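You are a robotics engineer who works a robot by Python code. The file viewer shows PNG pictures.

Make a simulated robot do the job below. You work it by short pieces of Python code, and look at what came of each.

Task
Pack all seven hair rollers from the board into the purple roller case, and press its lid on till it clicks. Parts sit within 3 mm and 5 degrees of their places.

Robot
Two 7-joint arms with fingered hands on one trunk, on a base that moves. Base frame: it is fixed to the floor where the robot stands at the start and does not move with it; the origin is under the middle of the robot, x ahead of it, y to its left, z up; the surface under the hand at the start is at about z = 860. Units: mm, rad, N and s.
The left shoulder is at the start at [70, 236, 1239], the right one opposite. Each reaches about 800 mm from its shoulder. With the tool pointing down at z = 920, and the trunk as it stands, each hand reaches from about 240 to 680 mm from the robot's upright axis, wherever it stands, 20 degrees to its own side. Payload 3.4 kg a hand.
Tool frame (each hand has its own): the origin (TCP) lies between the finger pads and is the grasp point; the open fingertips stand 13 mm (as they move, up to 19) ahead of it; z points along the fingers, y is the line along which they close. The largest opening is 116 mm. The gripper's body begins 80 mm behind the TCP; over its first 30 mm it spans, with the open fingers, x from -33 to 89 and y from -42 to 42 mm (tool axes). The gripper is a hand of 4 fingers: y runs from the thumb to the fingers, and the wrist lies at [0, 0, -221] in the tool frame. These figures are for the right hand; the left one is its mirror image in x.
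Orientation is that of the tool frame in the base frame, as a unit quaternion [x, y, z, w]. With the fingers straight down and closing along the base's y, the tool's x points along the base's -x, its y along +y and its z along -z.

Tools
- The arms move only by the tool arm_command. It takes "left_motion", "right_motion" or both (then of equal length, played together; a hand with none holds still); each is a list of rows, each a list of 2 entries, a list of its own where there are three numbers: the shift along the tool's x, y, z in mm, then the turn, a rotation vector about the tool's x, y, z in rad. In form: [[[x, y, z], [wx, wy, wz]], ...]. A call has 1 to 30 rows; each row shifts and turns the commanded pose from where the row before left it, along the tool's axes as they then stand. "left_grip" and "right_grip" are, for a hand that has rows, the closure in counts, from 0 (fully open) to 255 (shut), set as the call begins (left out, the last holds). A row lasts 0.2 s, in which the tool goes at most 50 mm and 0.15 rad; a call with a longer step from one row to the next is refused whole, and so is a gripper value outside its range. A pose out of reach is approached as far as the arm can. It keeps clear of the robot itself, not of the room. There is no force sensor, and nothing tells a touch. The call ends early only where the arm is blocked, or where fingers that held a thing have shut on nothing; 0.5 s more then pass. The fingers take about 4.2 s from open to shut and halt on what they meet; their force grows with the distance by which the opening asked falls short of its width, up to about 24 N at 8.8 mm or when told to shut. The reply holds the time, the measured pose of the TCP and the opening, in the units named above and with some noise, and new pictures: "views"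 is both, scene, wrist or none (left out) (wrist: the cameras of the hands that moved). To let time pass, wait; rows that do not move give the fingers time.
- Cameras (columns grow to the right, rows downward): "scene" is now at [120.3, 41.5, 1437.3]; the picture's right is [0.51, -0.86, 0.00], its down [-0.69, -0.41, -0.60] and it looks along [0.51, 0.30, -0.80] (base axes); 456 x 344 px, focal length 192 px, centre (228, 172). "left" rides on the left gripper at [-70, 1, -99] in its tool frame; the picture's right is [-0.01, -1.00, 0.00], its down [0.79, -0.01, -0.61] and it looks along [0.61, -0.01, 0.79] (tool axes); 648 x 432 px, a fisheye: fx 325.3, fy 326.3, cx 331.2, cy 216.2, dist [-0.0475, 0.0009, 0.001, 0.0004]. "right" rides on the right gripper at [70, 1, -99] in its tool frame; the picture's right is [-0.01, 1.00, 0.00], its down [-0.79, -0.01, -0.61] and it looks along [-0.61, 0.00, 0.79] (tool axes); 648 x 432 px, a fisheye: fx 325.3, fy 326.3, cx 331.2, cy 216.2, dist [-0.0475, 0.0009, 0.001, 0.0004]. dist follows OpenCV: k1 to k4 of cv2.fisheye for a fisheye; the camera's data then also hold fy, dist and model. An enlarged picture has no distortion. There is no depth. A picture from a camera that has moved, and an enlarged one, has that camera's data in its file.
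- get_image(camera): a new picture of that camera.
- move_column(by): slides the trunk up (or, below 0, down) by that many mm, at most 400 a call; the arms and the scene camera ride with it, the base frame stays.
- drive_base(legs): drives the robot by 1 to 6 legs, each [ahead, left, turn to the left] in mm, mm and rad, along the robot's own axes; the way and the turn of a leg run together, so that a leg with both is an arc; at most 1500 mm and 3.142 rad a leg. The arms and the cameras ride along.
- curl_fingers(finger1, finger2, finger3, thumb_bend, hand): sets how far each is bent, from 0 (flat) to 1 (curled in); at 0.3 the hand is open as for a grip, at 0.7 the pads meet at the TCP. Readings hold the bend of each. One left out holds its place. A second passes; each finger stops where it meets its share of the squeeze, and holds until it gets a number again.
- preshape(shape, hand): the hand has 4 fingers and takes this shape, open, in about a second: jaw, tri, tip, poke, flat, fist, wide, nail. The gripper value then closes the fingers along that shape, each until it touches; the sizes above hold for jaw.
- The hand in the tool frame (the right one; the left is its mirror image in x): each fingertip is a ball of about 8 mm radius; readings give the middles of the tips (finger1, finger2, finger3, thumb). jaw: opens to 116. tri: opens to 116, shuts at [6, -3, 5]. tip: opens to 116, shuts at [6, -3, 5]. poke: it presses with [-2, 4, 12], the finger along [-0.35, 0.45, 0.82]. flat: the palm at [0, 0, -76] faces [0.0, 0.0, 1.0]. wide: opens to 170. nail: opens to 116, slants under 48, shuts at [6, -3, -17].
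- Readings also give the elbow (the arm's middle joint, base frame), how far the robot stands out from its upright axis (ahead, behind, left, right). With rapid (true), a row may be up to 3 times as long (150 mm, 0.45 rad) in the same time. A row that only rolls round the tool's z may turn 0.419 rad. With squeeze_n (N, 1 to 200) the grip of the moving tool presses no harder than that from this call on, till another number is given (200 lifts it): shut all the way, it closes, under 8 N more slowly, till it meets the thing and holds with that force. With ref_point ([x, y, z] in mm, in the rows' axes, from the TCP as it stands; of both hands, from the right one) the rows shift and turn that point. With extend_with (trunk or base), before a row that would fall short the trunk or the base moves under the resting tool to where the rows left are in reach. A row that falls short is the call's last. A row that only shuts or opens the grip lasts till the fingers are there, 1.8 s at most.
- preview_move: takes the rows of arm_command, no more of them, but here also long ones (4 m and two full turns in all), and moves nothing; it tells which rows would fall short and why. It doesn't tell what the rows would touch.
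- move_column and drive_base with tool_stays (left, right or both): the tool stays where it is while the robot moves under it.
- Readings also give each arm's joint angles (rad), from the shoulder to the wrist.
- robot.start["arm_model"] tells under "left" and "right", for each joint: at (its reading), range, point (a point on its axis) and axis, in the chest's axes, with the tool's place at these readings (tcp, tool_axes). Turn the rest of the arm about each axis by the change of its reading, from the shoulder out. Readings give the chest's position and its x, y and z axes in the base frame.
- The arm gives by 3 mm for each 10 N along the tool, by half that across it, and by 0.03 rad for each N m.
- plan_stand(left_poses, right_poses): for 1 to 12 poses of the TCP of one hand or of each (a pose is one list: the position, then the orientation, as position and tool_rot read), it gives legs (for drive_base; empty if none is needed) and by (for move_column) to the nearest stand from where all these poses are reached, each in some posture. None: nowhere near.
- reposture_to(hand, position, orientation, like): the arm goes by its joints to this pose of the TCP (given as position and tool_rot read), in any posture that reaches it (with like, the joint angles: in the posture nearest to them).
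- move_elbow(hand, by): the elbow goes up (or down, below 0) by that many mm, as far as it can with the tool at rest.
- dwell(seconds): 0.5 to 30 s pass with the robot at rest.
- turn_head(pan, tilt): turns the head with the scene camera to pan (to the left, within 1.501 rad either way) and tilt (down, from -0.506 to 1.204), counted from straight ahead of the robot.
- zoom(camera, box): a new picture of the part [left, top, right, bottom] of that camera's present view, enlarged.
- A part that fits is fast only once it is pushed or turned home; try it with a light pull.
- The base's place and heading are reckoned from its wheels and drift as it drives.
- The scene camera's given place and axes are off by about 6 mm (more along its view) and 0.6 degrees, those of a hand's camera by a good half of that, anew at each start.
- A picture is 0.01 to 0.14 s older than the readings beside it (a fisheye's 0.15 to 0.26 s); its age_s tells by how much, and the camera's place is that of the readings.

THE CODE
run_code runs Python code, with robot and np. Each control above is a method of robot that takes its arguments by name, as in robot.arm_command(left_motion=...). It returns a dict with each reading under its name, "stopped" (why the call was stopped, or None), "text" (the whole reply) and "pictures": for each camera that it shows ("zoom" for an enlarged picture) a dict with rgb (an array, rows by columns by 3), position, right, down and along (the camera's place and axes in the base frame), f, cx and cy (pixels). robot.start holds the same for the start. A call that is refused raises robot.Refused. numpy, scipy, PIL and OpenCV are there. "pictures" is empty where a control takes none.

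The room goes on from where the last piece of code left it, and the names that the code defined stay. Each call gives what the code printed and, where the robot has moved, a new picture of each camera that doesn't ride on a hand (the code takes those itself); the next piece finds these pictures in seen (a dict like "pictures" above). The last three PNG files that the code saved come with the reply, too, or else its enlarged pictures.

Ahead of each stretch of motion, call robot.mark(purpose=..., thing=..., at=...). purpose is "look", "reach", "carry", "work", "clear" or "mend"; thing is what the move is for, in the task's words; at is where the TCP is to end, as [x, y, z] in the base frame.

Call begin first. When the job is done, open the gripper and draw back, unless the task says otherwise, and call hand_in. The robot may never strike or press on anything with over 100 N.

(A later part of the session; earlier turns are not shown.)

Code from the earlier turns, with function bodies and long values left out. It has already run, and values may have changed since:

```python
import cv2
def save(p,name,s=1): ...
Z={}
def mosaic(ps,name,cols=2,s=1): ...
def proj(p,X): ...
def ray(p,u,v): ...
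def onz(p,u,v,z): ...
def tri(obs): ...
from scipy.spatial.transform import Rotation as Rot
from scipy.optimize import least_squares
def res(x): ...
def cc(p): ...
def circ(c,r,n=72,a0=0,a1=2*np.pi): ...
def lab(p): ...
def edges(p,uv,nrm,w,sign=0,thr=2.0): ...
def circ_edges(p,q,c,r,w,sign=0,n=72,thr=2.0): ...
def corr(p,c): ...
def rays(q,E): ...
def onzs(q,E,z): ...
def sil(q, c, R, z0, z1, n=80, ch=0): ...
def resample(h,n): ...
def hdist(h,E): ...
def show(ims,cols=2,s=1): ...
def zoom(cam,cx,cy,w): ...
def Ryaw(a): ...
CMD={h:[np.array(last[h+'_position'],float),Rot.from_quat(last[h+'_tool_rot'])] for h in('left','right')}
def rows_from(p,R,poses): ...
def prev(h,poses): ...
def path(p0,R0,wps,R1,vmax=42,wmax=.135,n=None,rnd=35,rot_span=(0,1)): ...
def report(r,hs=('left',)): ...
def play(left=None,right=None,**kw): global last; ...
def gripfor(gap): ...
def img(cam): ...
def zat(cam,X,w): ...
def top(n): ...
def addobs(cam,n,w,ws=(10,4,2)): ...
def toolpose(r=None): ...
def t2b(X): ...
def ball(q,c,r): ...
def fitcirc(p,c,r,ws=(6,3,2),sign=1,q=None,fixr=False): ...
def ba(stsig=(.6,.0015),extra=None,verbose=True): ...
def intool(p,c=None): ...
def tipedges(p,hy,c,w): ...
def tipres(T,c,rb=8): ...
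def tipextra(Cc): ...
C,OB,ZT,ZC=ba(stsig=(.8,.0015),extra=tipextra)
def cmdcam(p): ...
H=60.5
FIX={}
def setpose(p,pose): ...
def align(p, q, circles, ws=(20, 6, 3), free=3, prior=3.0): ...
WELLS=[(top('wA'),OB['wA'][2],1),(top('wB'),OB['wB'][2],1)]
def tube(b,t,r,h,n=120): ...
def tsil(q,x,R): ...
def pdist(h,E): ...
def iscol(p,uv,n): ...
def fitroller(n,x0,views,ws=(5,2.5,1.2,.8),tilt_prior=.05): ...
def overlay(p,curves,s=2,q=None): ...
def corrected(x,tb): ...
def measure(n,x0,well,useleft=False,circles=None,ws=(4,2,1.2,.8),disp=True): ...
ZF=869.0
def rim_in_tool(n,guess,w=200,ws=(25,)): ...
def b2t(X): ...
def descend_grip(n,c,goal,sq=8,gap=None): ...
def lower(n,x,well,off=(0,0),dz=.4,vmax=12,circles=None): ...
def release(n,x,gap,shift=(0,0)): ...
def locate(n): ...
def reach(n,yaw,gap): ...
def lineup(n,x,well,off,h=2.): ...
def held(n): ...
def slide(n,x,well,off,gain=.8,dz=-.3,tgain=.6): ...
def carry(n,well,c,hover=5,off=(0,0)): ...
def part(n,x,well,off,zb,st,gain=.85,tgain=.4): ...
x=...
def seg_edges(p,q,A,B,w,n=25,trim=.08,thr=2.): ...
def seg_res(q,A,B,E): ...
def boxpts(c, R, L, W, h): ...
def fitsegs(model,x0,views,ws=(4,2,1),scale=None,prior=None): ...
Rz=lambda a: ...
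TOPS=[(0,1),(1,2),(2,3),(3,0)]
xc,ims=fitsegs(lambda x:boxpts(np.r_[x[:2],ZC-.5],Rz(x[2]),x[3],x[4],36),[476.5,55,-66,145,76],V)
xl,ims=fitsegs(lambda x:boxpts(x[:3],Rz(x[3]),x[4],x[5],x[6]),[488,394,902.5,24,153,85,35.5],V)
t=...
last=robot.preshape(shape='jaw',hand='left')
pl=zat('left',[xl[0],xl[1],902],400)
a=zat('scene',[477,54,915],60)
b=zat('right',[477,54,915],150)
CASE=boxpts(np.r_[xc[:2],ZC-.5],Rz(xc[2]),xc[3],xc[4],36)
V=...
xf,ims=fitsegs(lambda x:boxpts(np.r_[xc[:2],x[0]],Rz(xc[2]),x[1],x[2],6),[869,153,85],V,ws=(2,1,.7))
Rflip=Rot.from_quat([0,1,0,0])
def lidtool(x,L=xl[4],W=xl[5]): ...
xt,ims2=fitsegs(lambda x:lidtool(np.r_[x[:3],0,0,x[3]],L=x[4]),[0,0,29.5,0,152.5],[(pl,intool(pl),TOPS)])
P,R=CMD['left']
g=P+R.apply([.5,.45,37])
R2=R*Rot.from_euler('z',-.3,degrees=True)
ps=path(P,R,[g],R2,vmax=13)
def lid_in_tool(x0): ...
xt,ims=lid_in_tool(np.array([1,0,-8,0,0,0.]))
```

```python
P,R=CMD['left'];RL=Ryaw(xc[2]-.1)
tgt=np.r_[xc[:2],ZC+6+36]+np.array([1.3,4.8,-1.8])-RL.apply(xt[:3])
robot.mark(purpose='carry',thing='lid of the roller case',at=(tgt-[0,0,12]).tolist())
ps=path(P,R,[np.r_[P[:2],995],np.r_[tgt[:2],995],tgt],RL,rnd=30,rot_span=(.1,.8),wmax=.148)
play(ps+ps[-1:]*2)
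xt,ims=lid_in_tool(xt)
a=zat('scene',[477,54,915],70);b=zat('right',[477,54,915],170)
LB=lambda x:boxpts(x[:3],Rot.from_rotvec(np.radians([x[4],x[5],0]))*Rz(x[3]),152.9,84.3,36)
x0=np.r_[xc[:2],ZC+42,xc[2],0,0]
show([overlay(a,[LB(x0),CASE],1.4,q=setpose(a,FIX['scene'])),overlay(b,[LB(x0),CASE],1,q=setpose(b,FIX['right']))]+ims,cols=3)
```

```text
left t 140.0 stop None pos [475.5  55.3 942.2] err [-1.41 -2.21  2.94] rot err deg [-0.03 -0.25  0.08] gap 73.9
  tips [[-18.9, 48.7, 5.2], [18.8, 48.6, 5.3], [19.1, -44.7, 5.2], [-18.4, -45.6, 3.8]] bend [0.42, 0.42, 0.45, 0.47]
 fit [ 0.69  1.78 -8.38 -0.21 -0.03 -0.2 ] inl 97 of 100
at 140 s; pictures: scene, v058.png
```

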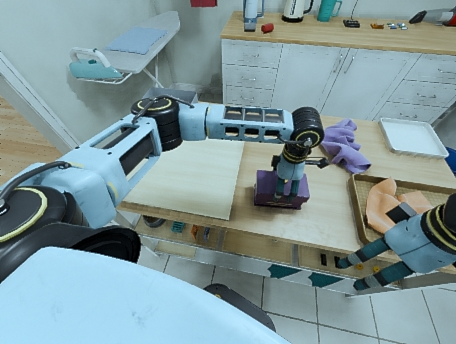

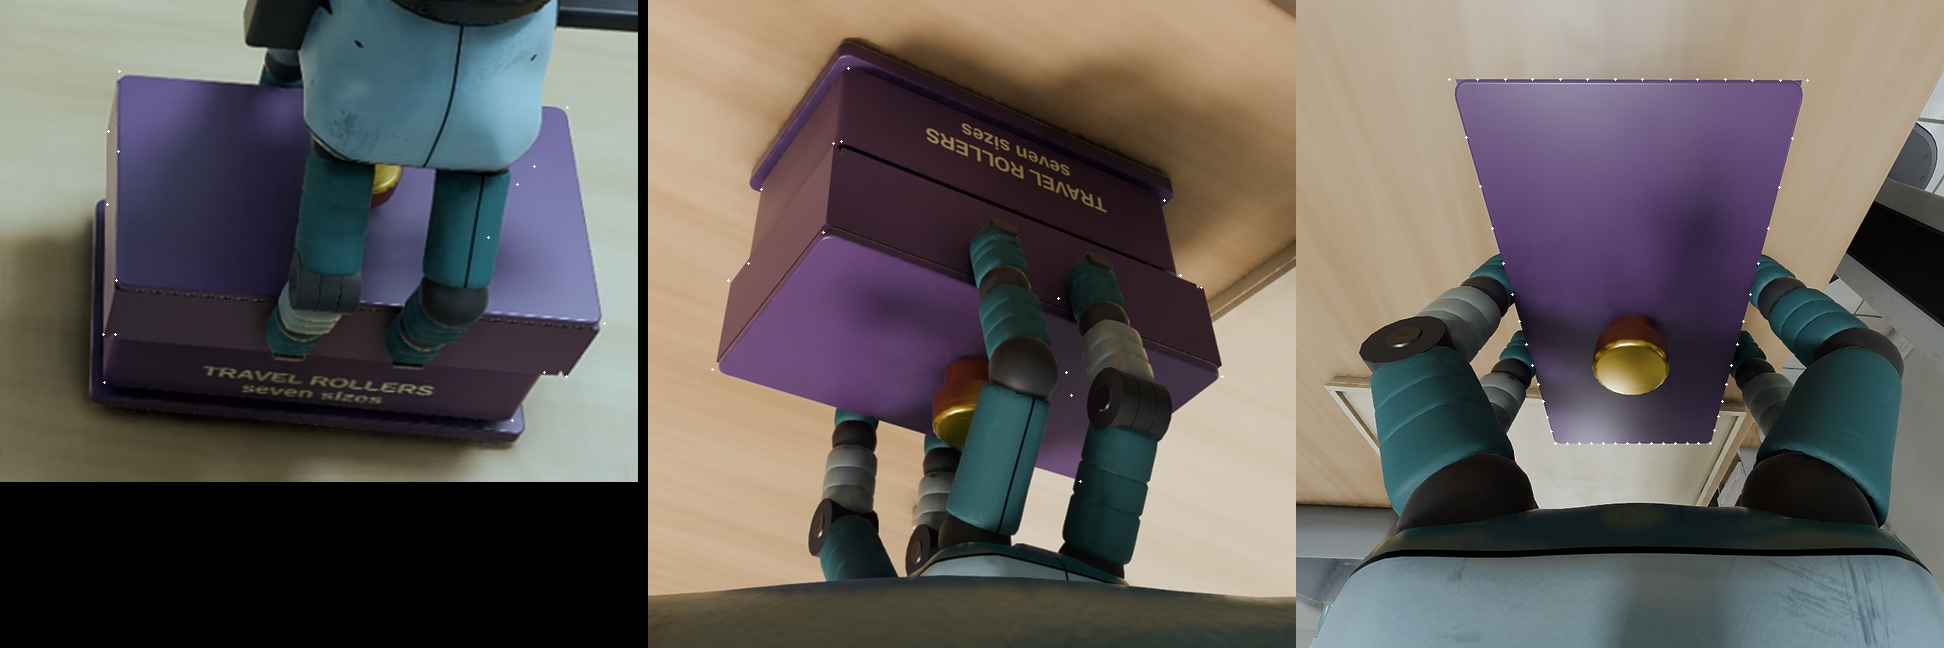

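```python
def lidpose(x0,disp=True,ws=(3,1.5,.8)):
    a=zat('scene',[477,54,910],66);b=zat('right',[477,54,910],165)
    qa=setpose(a,FIX['scene']);qb=setpose(b,FIX['right']);qa['position']=qa['position']+[-.4,-.15,0];qb['position']=qb['position']+[-.2,-.3,.3]
    print('foot',end='');xf2,i1=fitsegs(lambda x:boxpts(x[:3],Rz(x[3]),xf[1],xf[2],6),np.r_[xc[:2],xf[0],xc[2]],[(a,qa,[(3,0),(0,1)]),(b,qb,[(1,2),(0,1)])],ws=(1.5,1,.7),prior=np.array([2,2,.3,1]))
    print('lid ',end='');x,i2=fitsegs(lambda x:boxpts(x[:3],Rot.from_rotvec(np.radians([x[4],x[5],0]))*Rz(x[3]),x[6],x[7],x[8]),np.r_[x0[:6],152.9,84.3,36],
        [(a,qa,[(1,2),(2,3),(3,7),(1,5),(4,5),(7,4)]),(b,qb,[(2,3),(3,0),(0,4),(2,6),(5,6),(4,5),(1,2)])],ws=ws,prior=np.array([20,20,20,5,5,5,.3,.3,.3]))
    u=Rz(xc[2]).inv().apply(np.r_[x[:2]-xf2[:2],0]);print(' lid - case: along %.2f across %.2f yaw %.2f; tilt'%(u[0],u[1],x[3]-xf2[3]),x[4:6],'top over case top %.2f'%(x[2]-ZC),'case moved',xf2[:2]-xc[:2])
    if disp:
        g=lambda i:(255*(i/255.)**.7).astype(np.uint8)
        show([g(np.maximum(i1[k],i2[k])) for k in(0,1)],s=1.4)
    return x,xf2,a,b
xL,xF,a,b=lidpose(x0)
```

```text
foot fit [476.27  53.59 870.99 -65.83] inl 92 of 96
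lid  fit [475.75  53.71 949.21 -65.86   0.51  -0.11 152.89  84.01  34.9 ] inl 236 of 257
 lid - case: along -0.32 across -0.42 yaw -0.03; tilt [ 0.51 -0.11] top over case top 41.72 case moved [-0.69 -0.47]
at 140 s; pictures: v059.png
```

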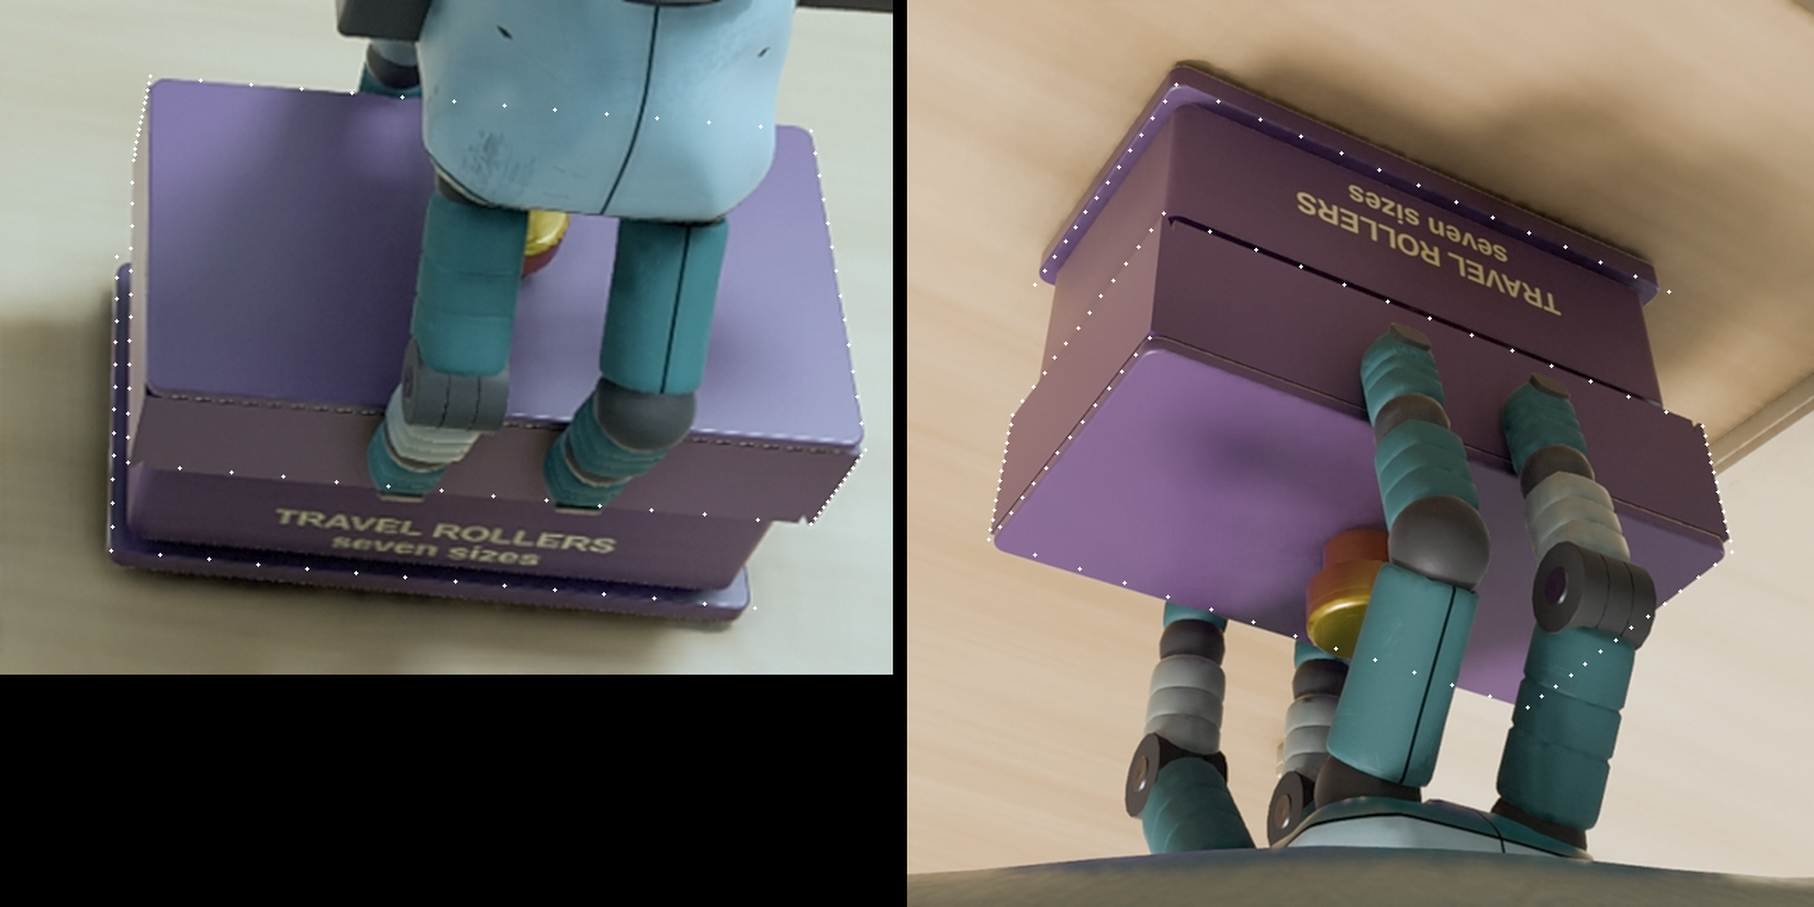

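```python
P,R=CMD['left'];R2=Rot.from_euler('x',-.35,degrees=True)*R
ps=[(P+[.8,.2,-d],R2) for d in (1.5,4,6.5,9,11,12.5,12.5,12.5)]
play(ps)
xL[2]-=12;xL,xF,a,b=lidpose(xL);xt,_=lid_in_tool(xt)
```

```text
left t 142.3 stop None pos [475.8  54.9 928.3] err [-1.91 -2.81  1.54] rot err deg [ 0.45 -0.06 -0.33] gap 73.9
  tips [[-18.9, 48.7, 5.2], [18.8, 48.6, 5.3], [19.1, -44.7, 5.2], [-18.4, -45.6, 3.8]] bend [0.42, 0.42, 0.45, 0.47]
foot fit [476.54  53.87 870.46 -65.95] inl 100 of 101
lid  fit [477.12  54.13 936.08 -66.35   0.32  -0.09 152.95  84.26  35.18] inl 245 of 259
 lid - case: along 0.00 across 0.64 yaw -0.40; tilt [ 0.32 -0.09] top over case top 28.59 case moved [-0.42 -0.19]
 fit [ 0.69  1.8  -8.38 -0.1  -0.04 -0.2 ] inl 103 of 104
at 142 s; pictures: scene, v060.png
```

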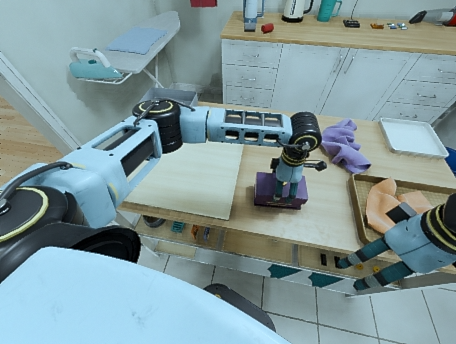

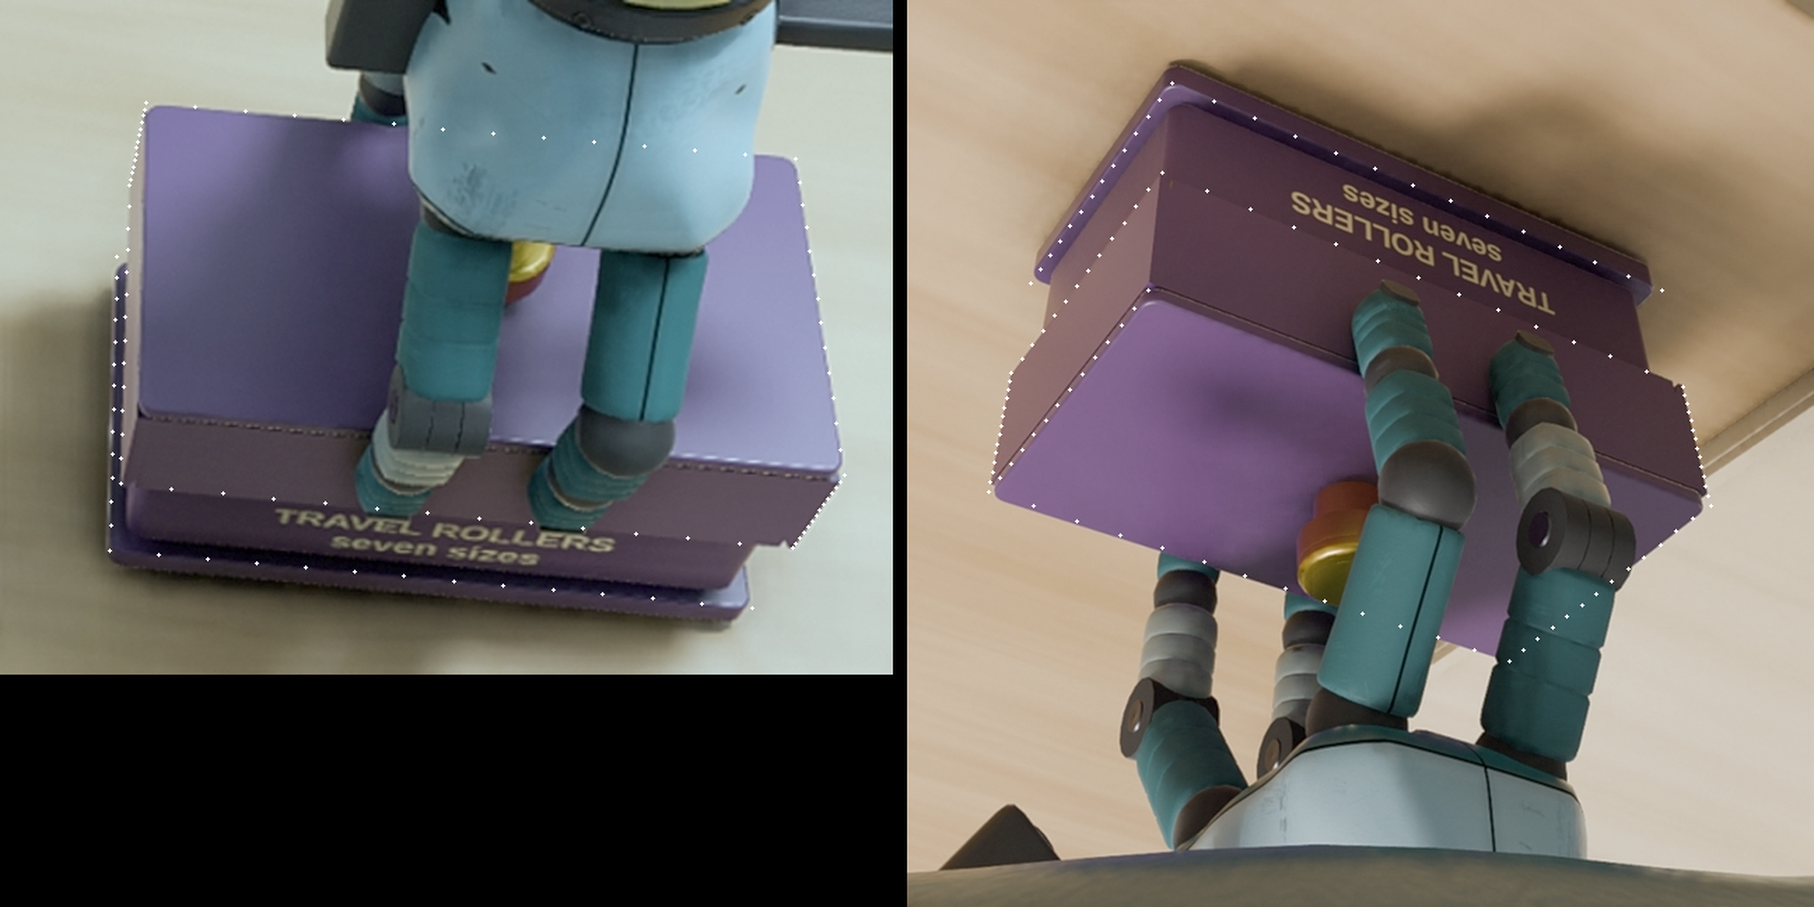

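```python
P,R=CMD['left'];Pseat=P.copy()
robot.mark(purpose='work',thing='lid of the roller case',at=(P-[0,0,10]).tolist())
play([(P+[-.3,-.1,-d],R) for d in (2,4,6,8,10,10,10)])
xL[2]-=2;xL,xF,a,b=lidpose(xL);xt,_=lid_in_tool(xt)
```

```text
left t 143.8 stop None pos [476.1  53.8 926.1] err [-1.31 -3.81  9.34] rot err deg [ 0.16 -0.29 -0.43] gap 74.2
  tips [[-18.9, 48.7, 5.2], [18.8, 48.6, 5.3], [19.1, -44.7, 5.2], [-18.4, -45.6, 3.8]] bend [0.42, 0.42, 0.45, 0.47]
foot fit [477.55  54.25 870.52 -65.98] inl 90 of 90
lid  fit [477.95  54.17 934.71 -66.16   0.15   0.11 152.6   84.41  35.38] inl 245 of 265
 lid - case: along 0.24 across 0.33 yaw -0.18; tilt [0.15 0.11] top over case top 27.23 case moved [0.59 0.19]
 fit [ 0.58  1.87 -8.99  0.03  0.14 -0.21] inl 103 of 104
at 144 s; pictures: scene, v061.png
```

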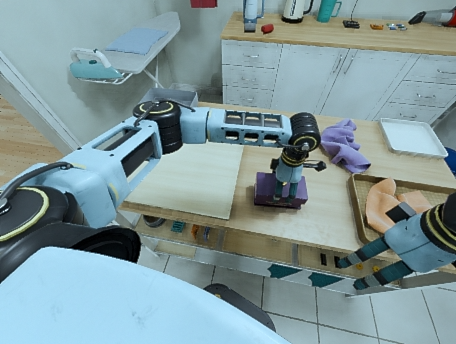

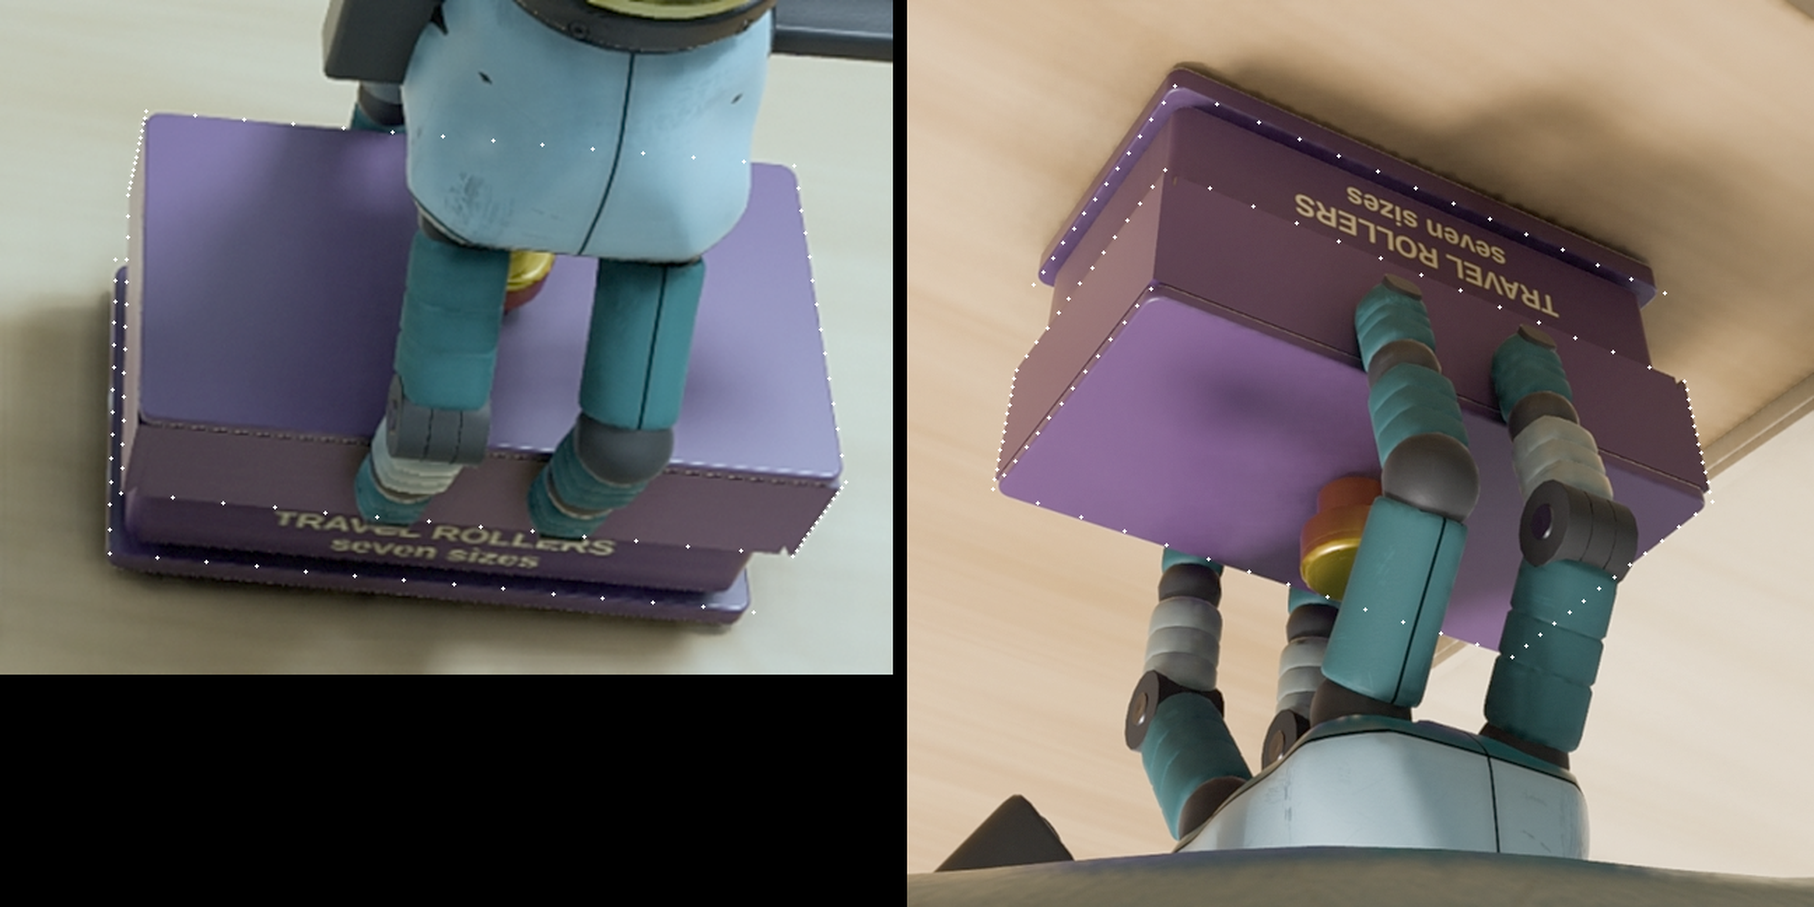

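```python
P,R=CMD['left'];b_press=b
robot.mark(purpose='work',thing='lid of the roller case',at=[P[0],P[1],928.3])
play([(np.r_[P[:2],z],R) for z in (920,923.5,926,927.5,928.3,928.3,928.3)])
xL,xF,a,b=lidpose(xL);xt,_=lid_in_tool(xt)
def shift(p1,p2,X,h=22):
    q1=setpose(p1,FIX['right']);u,v=np.round(proj(q1,X)[0]).astype(int)
    T=p1['rgb'][v-h:v+h,u-h:u+h];S=p2['rgb'][max(v-h-16,0):v+h+16,u-h-16:u+h+16]
    T=cv2.resize(T,None,fx=4,fy=4,interpolation=cv2.INTER_CUBIC);S=cv2.resize(S,None,fx=4,fy=4,interpolation=cv2.INTER_CUBIC)
    m=cv2.matchTemplate(S,T,cv2.TM_CCOEFF_NORMED);_,mx,_,l=cv2.minMaxLoc(m);d=np.array(l)/4-[16,v-h-max(v-h-16,0)]
    k=(proj(q1,np.array(X)+[0,0,1])-proj(q1,X))[0];return d,round(d[1]/k[1],2),round(mx,2)
TXT=(CASE[0]+CASE[1])/2-[0,0,25]
print('text',shift(b_press,b,TXT,14),'foot',shift(b_press,b,CASE[5]),'lid corner',shift(b_press,b,LB(xL)[1]),shift(b_press,b,LB(xL)[2]))
```

```text
left t 145.2 stop None pos [474.1  55.6 927.2] err [-3.31 -2.01 -1.1 ] rot err deg [-0.03 -0.16 -0.33] gap 73.9
  tips [[-18.9, 48.7, 5.2], [18.8, 48.6, 5.3], [19.1, -44.7, 5.2], [-18.4, -45.6, 3.8]] bend [0.42, 0.42, 0.45, 0.47]
foot fit [476.11  53.09 871.21 -65.83] inl 71 of 75
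lid  fit [475.43  55.43 935.49 -66.26  -0.24  -0.36 152.92  84.31  35.55] inl 252 of 257
 lid - case: along -2.41 across 0.33 yaw -0.43; tilt [-0.24 -0.36] top over case top 28.01 case moved [-0.85 -0.96]
 fit [ 0.66  1.84 -8.25 -0.12  0.09 -0.2 ] inl 103 of 105
text (array([6.5, 0. ]), np.float64(0.0), 0.99) foot (array([6.25, 0.5 ]), np.float64(0.25), 0.99) lid corner (array([8.  , 1.25]), np.float64(0.47), 0.99) (array([7.  , 1.75]), np.float64(0.66), 1.0)
at 145 s; pictures: scene, v062.png
```

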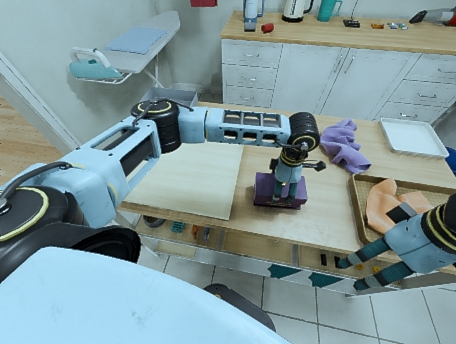

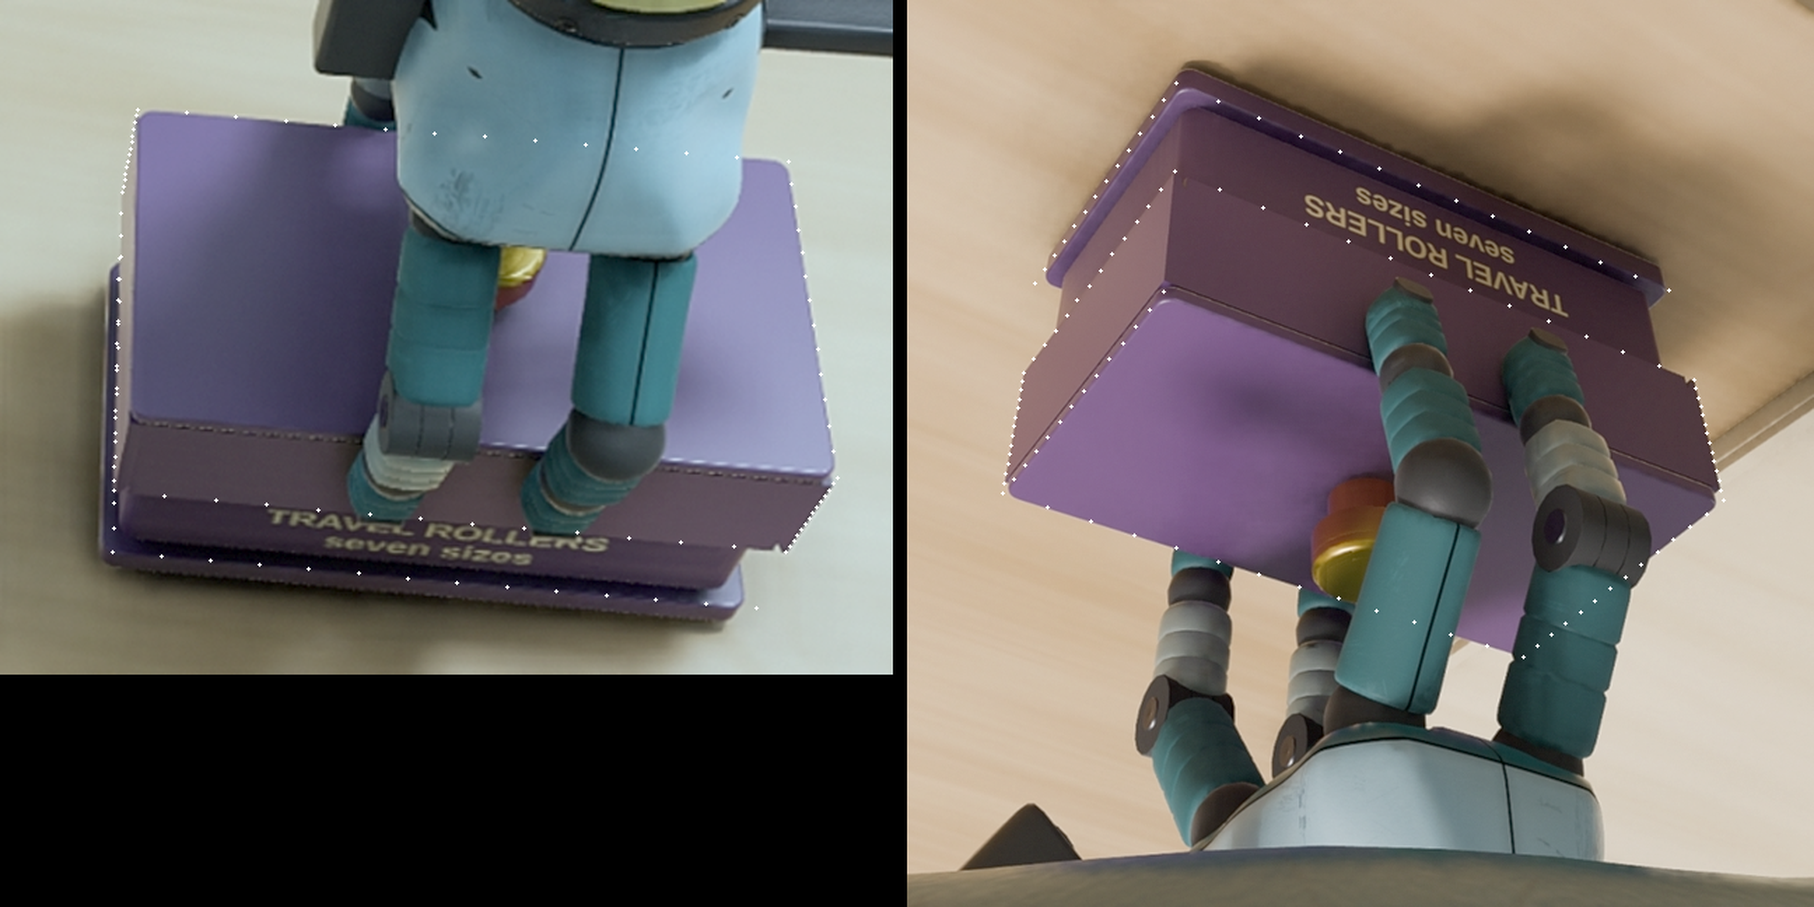

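```python
P,R=CMD['left'];b_pull=b
robot.mark(purpose='work',thing='lid of the roller case',at=[P[0],P[1],931.8])
play([(P+[0,0,z],R) for z in (2,3.5,3.5,3.5)])
xL[2]+=2.5;xL,xF,a,b=lidpose(xL)
for ref in (b_press,b_pull): print('text',shift(ref,b,TXT,14),'foot',shift(ref,b,CASE[5]),'lid corner',shift(ref,b,LB(xL)[1]),shift(ref,b,LB(xL)[2]))
```

```text
left t 146.1 stop None pos [476.7  55.7 930.8] err [-0.71 -1.91 -1.  ] rot err deg [-0.03 -0.16 -0.33] gap 73.9
  tips [[-18.9, 48.7, 5.2], [18.8, 48.6, 5.3], [19.1, -44.7, 5.2], [-18.4, -45.6, 3.8]] bend [0.42, 0.42, 0.45, 0.47]
foot fit [476.78  54.3  872.06 -65.99] inl 46 of 52
lid  fit [476.87  54.77 939.28 -66.29  -0.26  -0.38 152.86  84.32  35.51] inl 249 of 255
 lid - case: along -0.39 across 0.27 yaw -0.29; tilt [-0.26 -0.38] top over case top 31.79 case moved [-0.18  0.24]
text (array([2.75, 8.5 ]), np.float64(4.06), 0.99) foot (array([0.75, 8.75]), np.float64(4.44), 0.98) lid corner (array([ 2.  , 11.75]), np.float64(4.38), 0.99) (array([ 1.  , 12.25]), np.float64(4.58), 0.99)
text (array([-4. ,  8.5]), np.float64(4.06), 0.99) foot (array([-5.5 ,  8.25]), np.float64(4.19), 0.99) lid corner (array([-6. , 10.5]), np.float64(3.91), 0.99) (array([-6. , 10.5]), np.float64(3.92), 0.99)
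at 146 s; pictures: scene, v063.png
```

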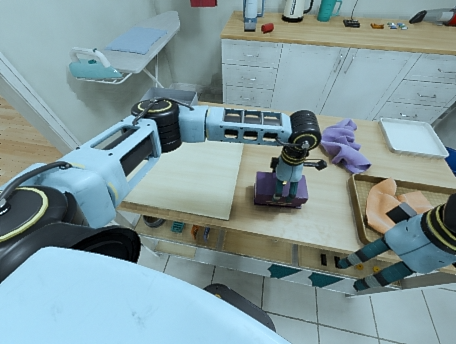

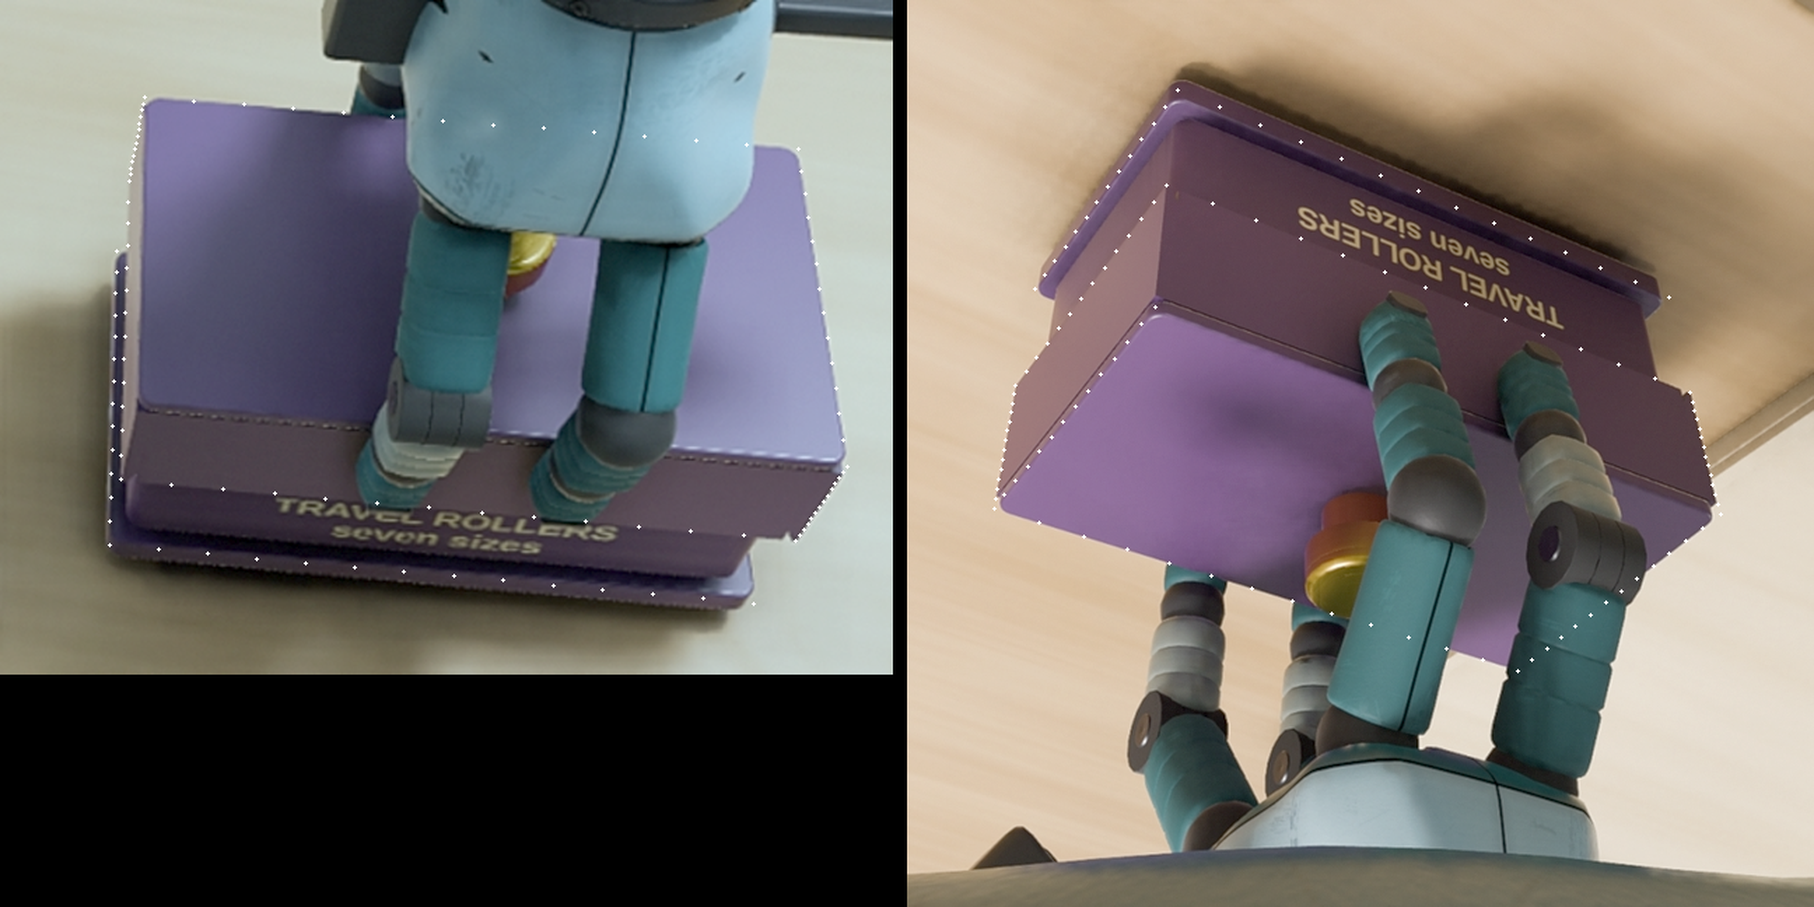

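```python
P,R=CMD['left']
robot.mark(purpose='carry',thing='purple roller case',at=[P[0],P[1],924])
play([(np.r_[P[:2],z],R) for z in (930,928,926,924)])
P,R=CMD['left'];end=P+[-40,130,140]
robot.mark(purpose='clear',thing='lid of the roller case',at=end.tolist())
play([(P,R)],left_grip=0)
assert last['left_finger_gap']>100
ps=path(P,R,[P+[0,0,75],end],R,rnd=30);play(ps)
xL[2]=934.8;xL[4:6]=0;xL,xF,a,b=lidpose(xL)
```

```text
left t 147.2 stop None pos [475.3  54.4 928.3] err [-2.11 -3.21  4.3 ] rot err deg [ 0.07 -0.23 -0.33] gap 73.8
  tips [[-18.9, 48.7, 5.2], [18.8, 48.6, 5.3], [19.1, -44.7, 5.2], [-19.2, -44.5, 4.4]] bend [0.42, 0.42, 0.45, 0.47]
left t 148.4 stop None pos [474.3  55.9 926.6] err [-3.11 -1.71  2.6 ] rot err deg [ 0.07 -0.23 -0.33] gap 115.8
  tips [[-19.5, 66.0, 5.5], [19.5, 67.0, 4.5], [17.9, -65.9, 5.0], [-19.5, -67.5, 3.8]] bend [0.29, 0.29, 0.3, 0.3]
left t 150.7 stop None pos [ 436.   185.5 1063.4] err [-1.41 -2.11 -0.6 ] rot err deg [-0.09 -0.26 -0.43] gap 115.5
  tips [[-19.5, 66.0, 5.5], [19.2, 66.3, 4.9], [17.9, -65.9, 5.0], [-19.5, -67.5, 3.8]] bend [0.3, 0.3, 0.3, 0.3]
foot fit [477.09  54.61 869.95 -65.93] inl 99 of 101
lid  fit [477.47  54.29 934.29 -66.22   0.42   0.   152.93  84.49  35.14] inl 287 of 296
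 lid - case: along 0.45 across 0.21 yaw -0.30; tilt [0.42 0.  ] top over case top 26.80 case moved [0.13 0.56]
at 151 s; pictures: scene, v064.png
```

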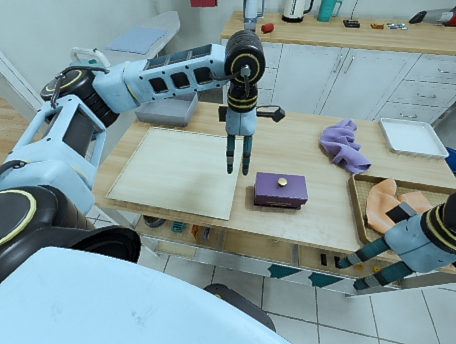

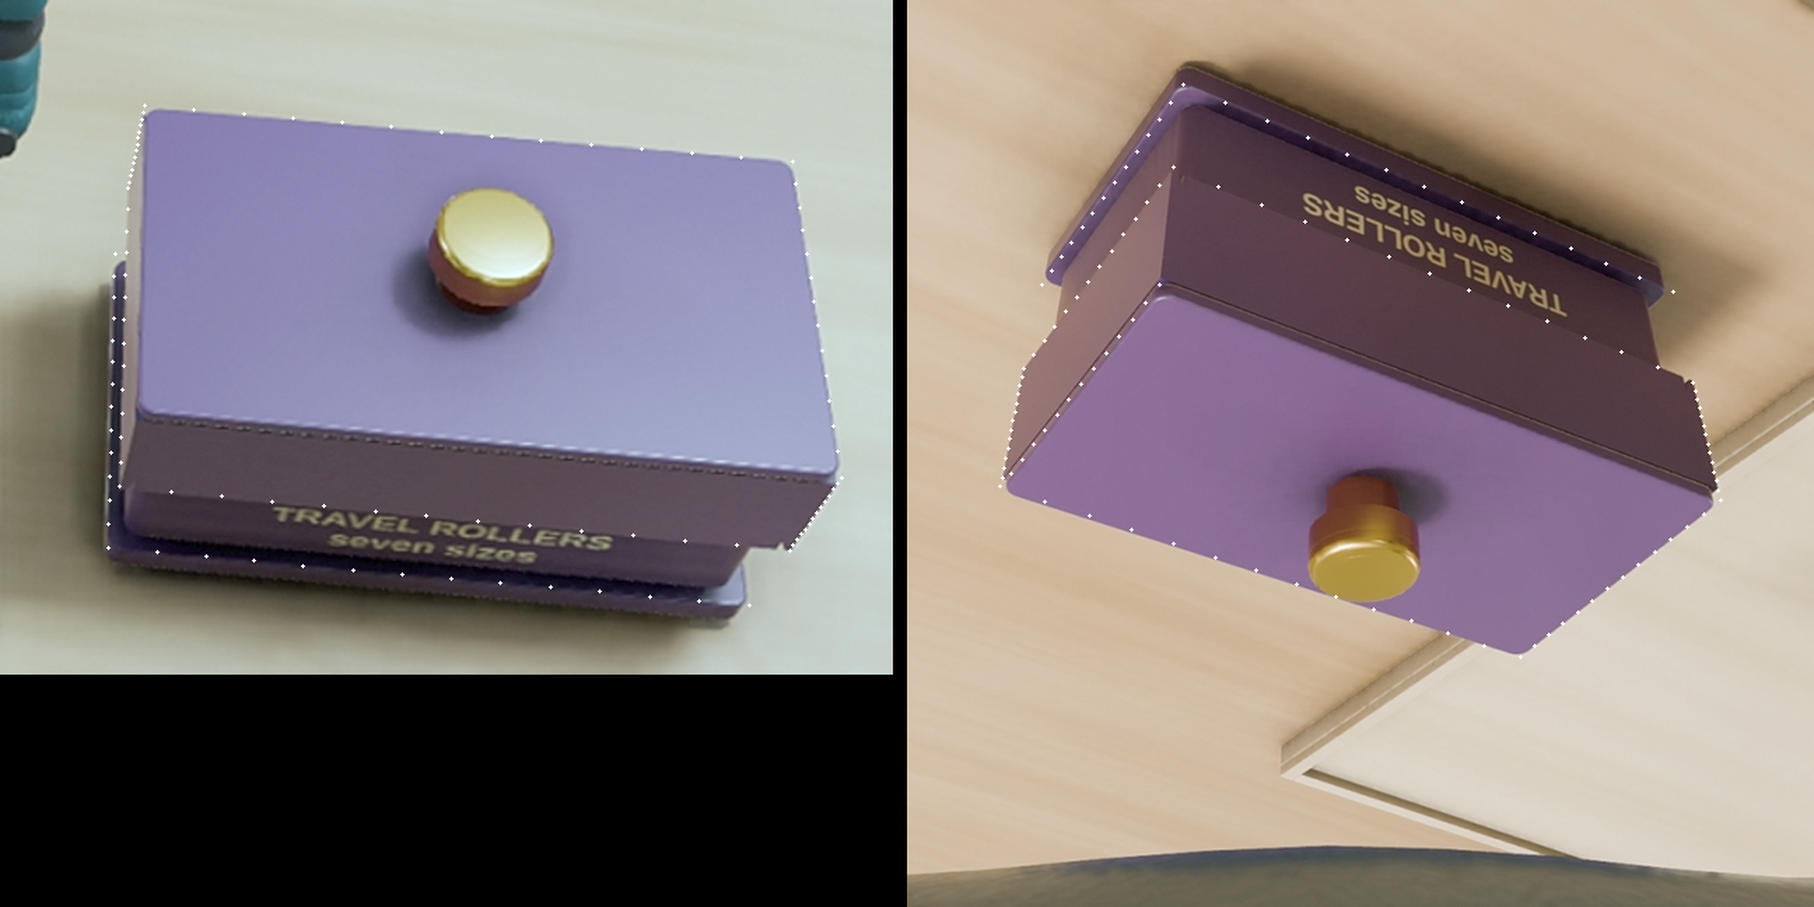

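Request:
hand_in()

```text
Handed in.
```

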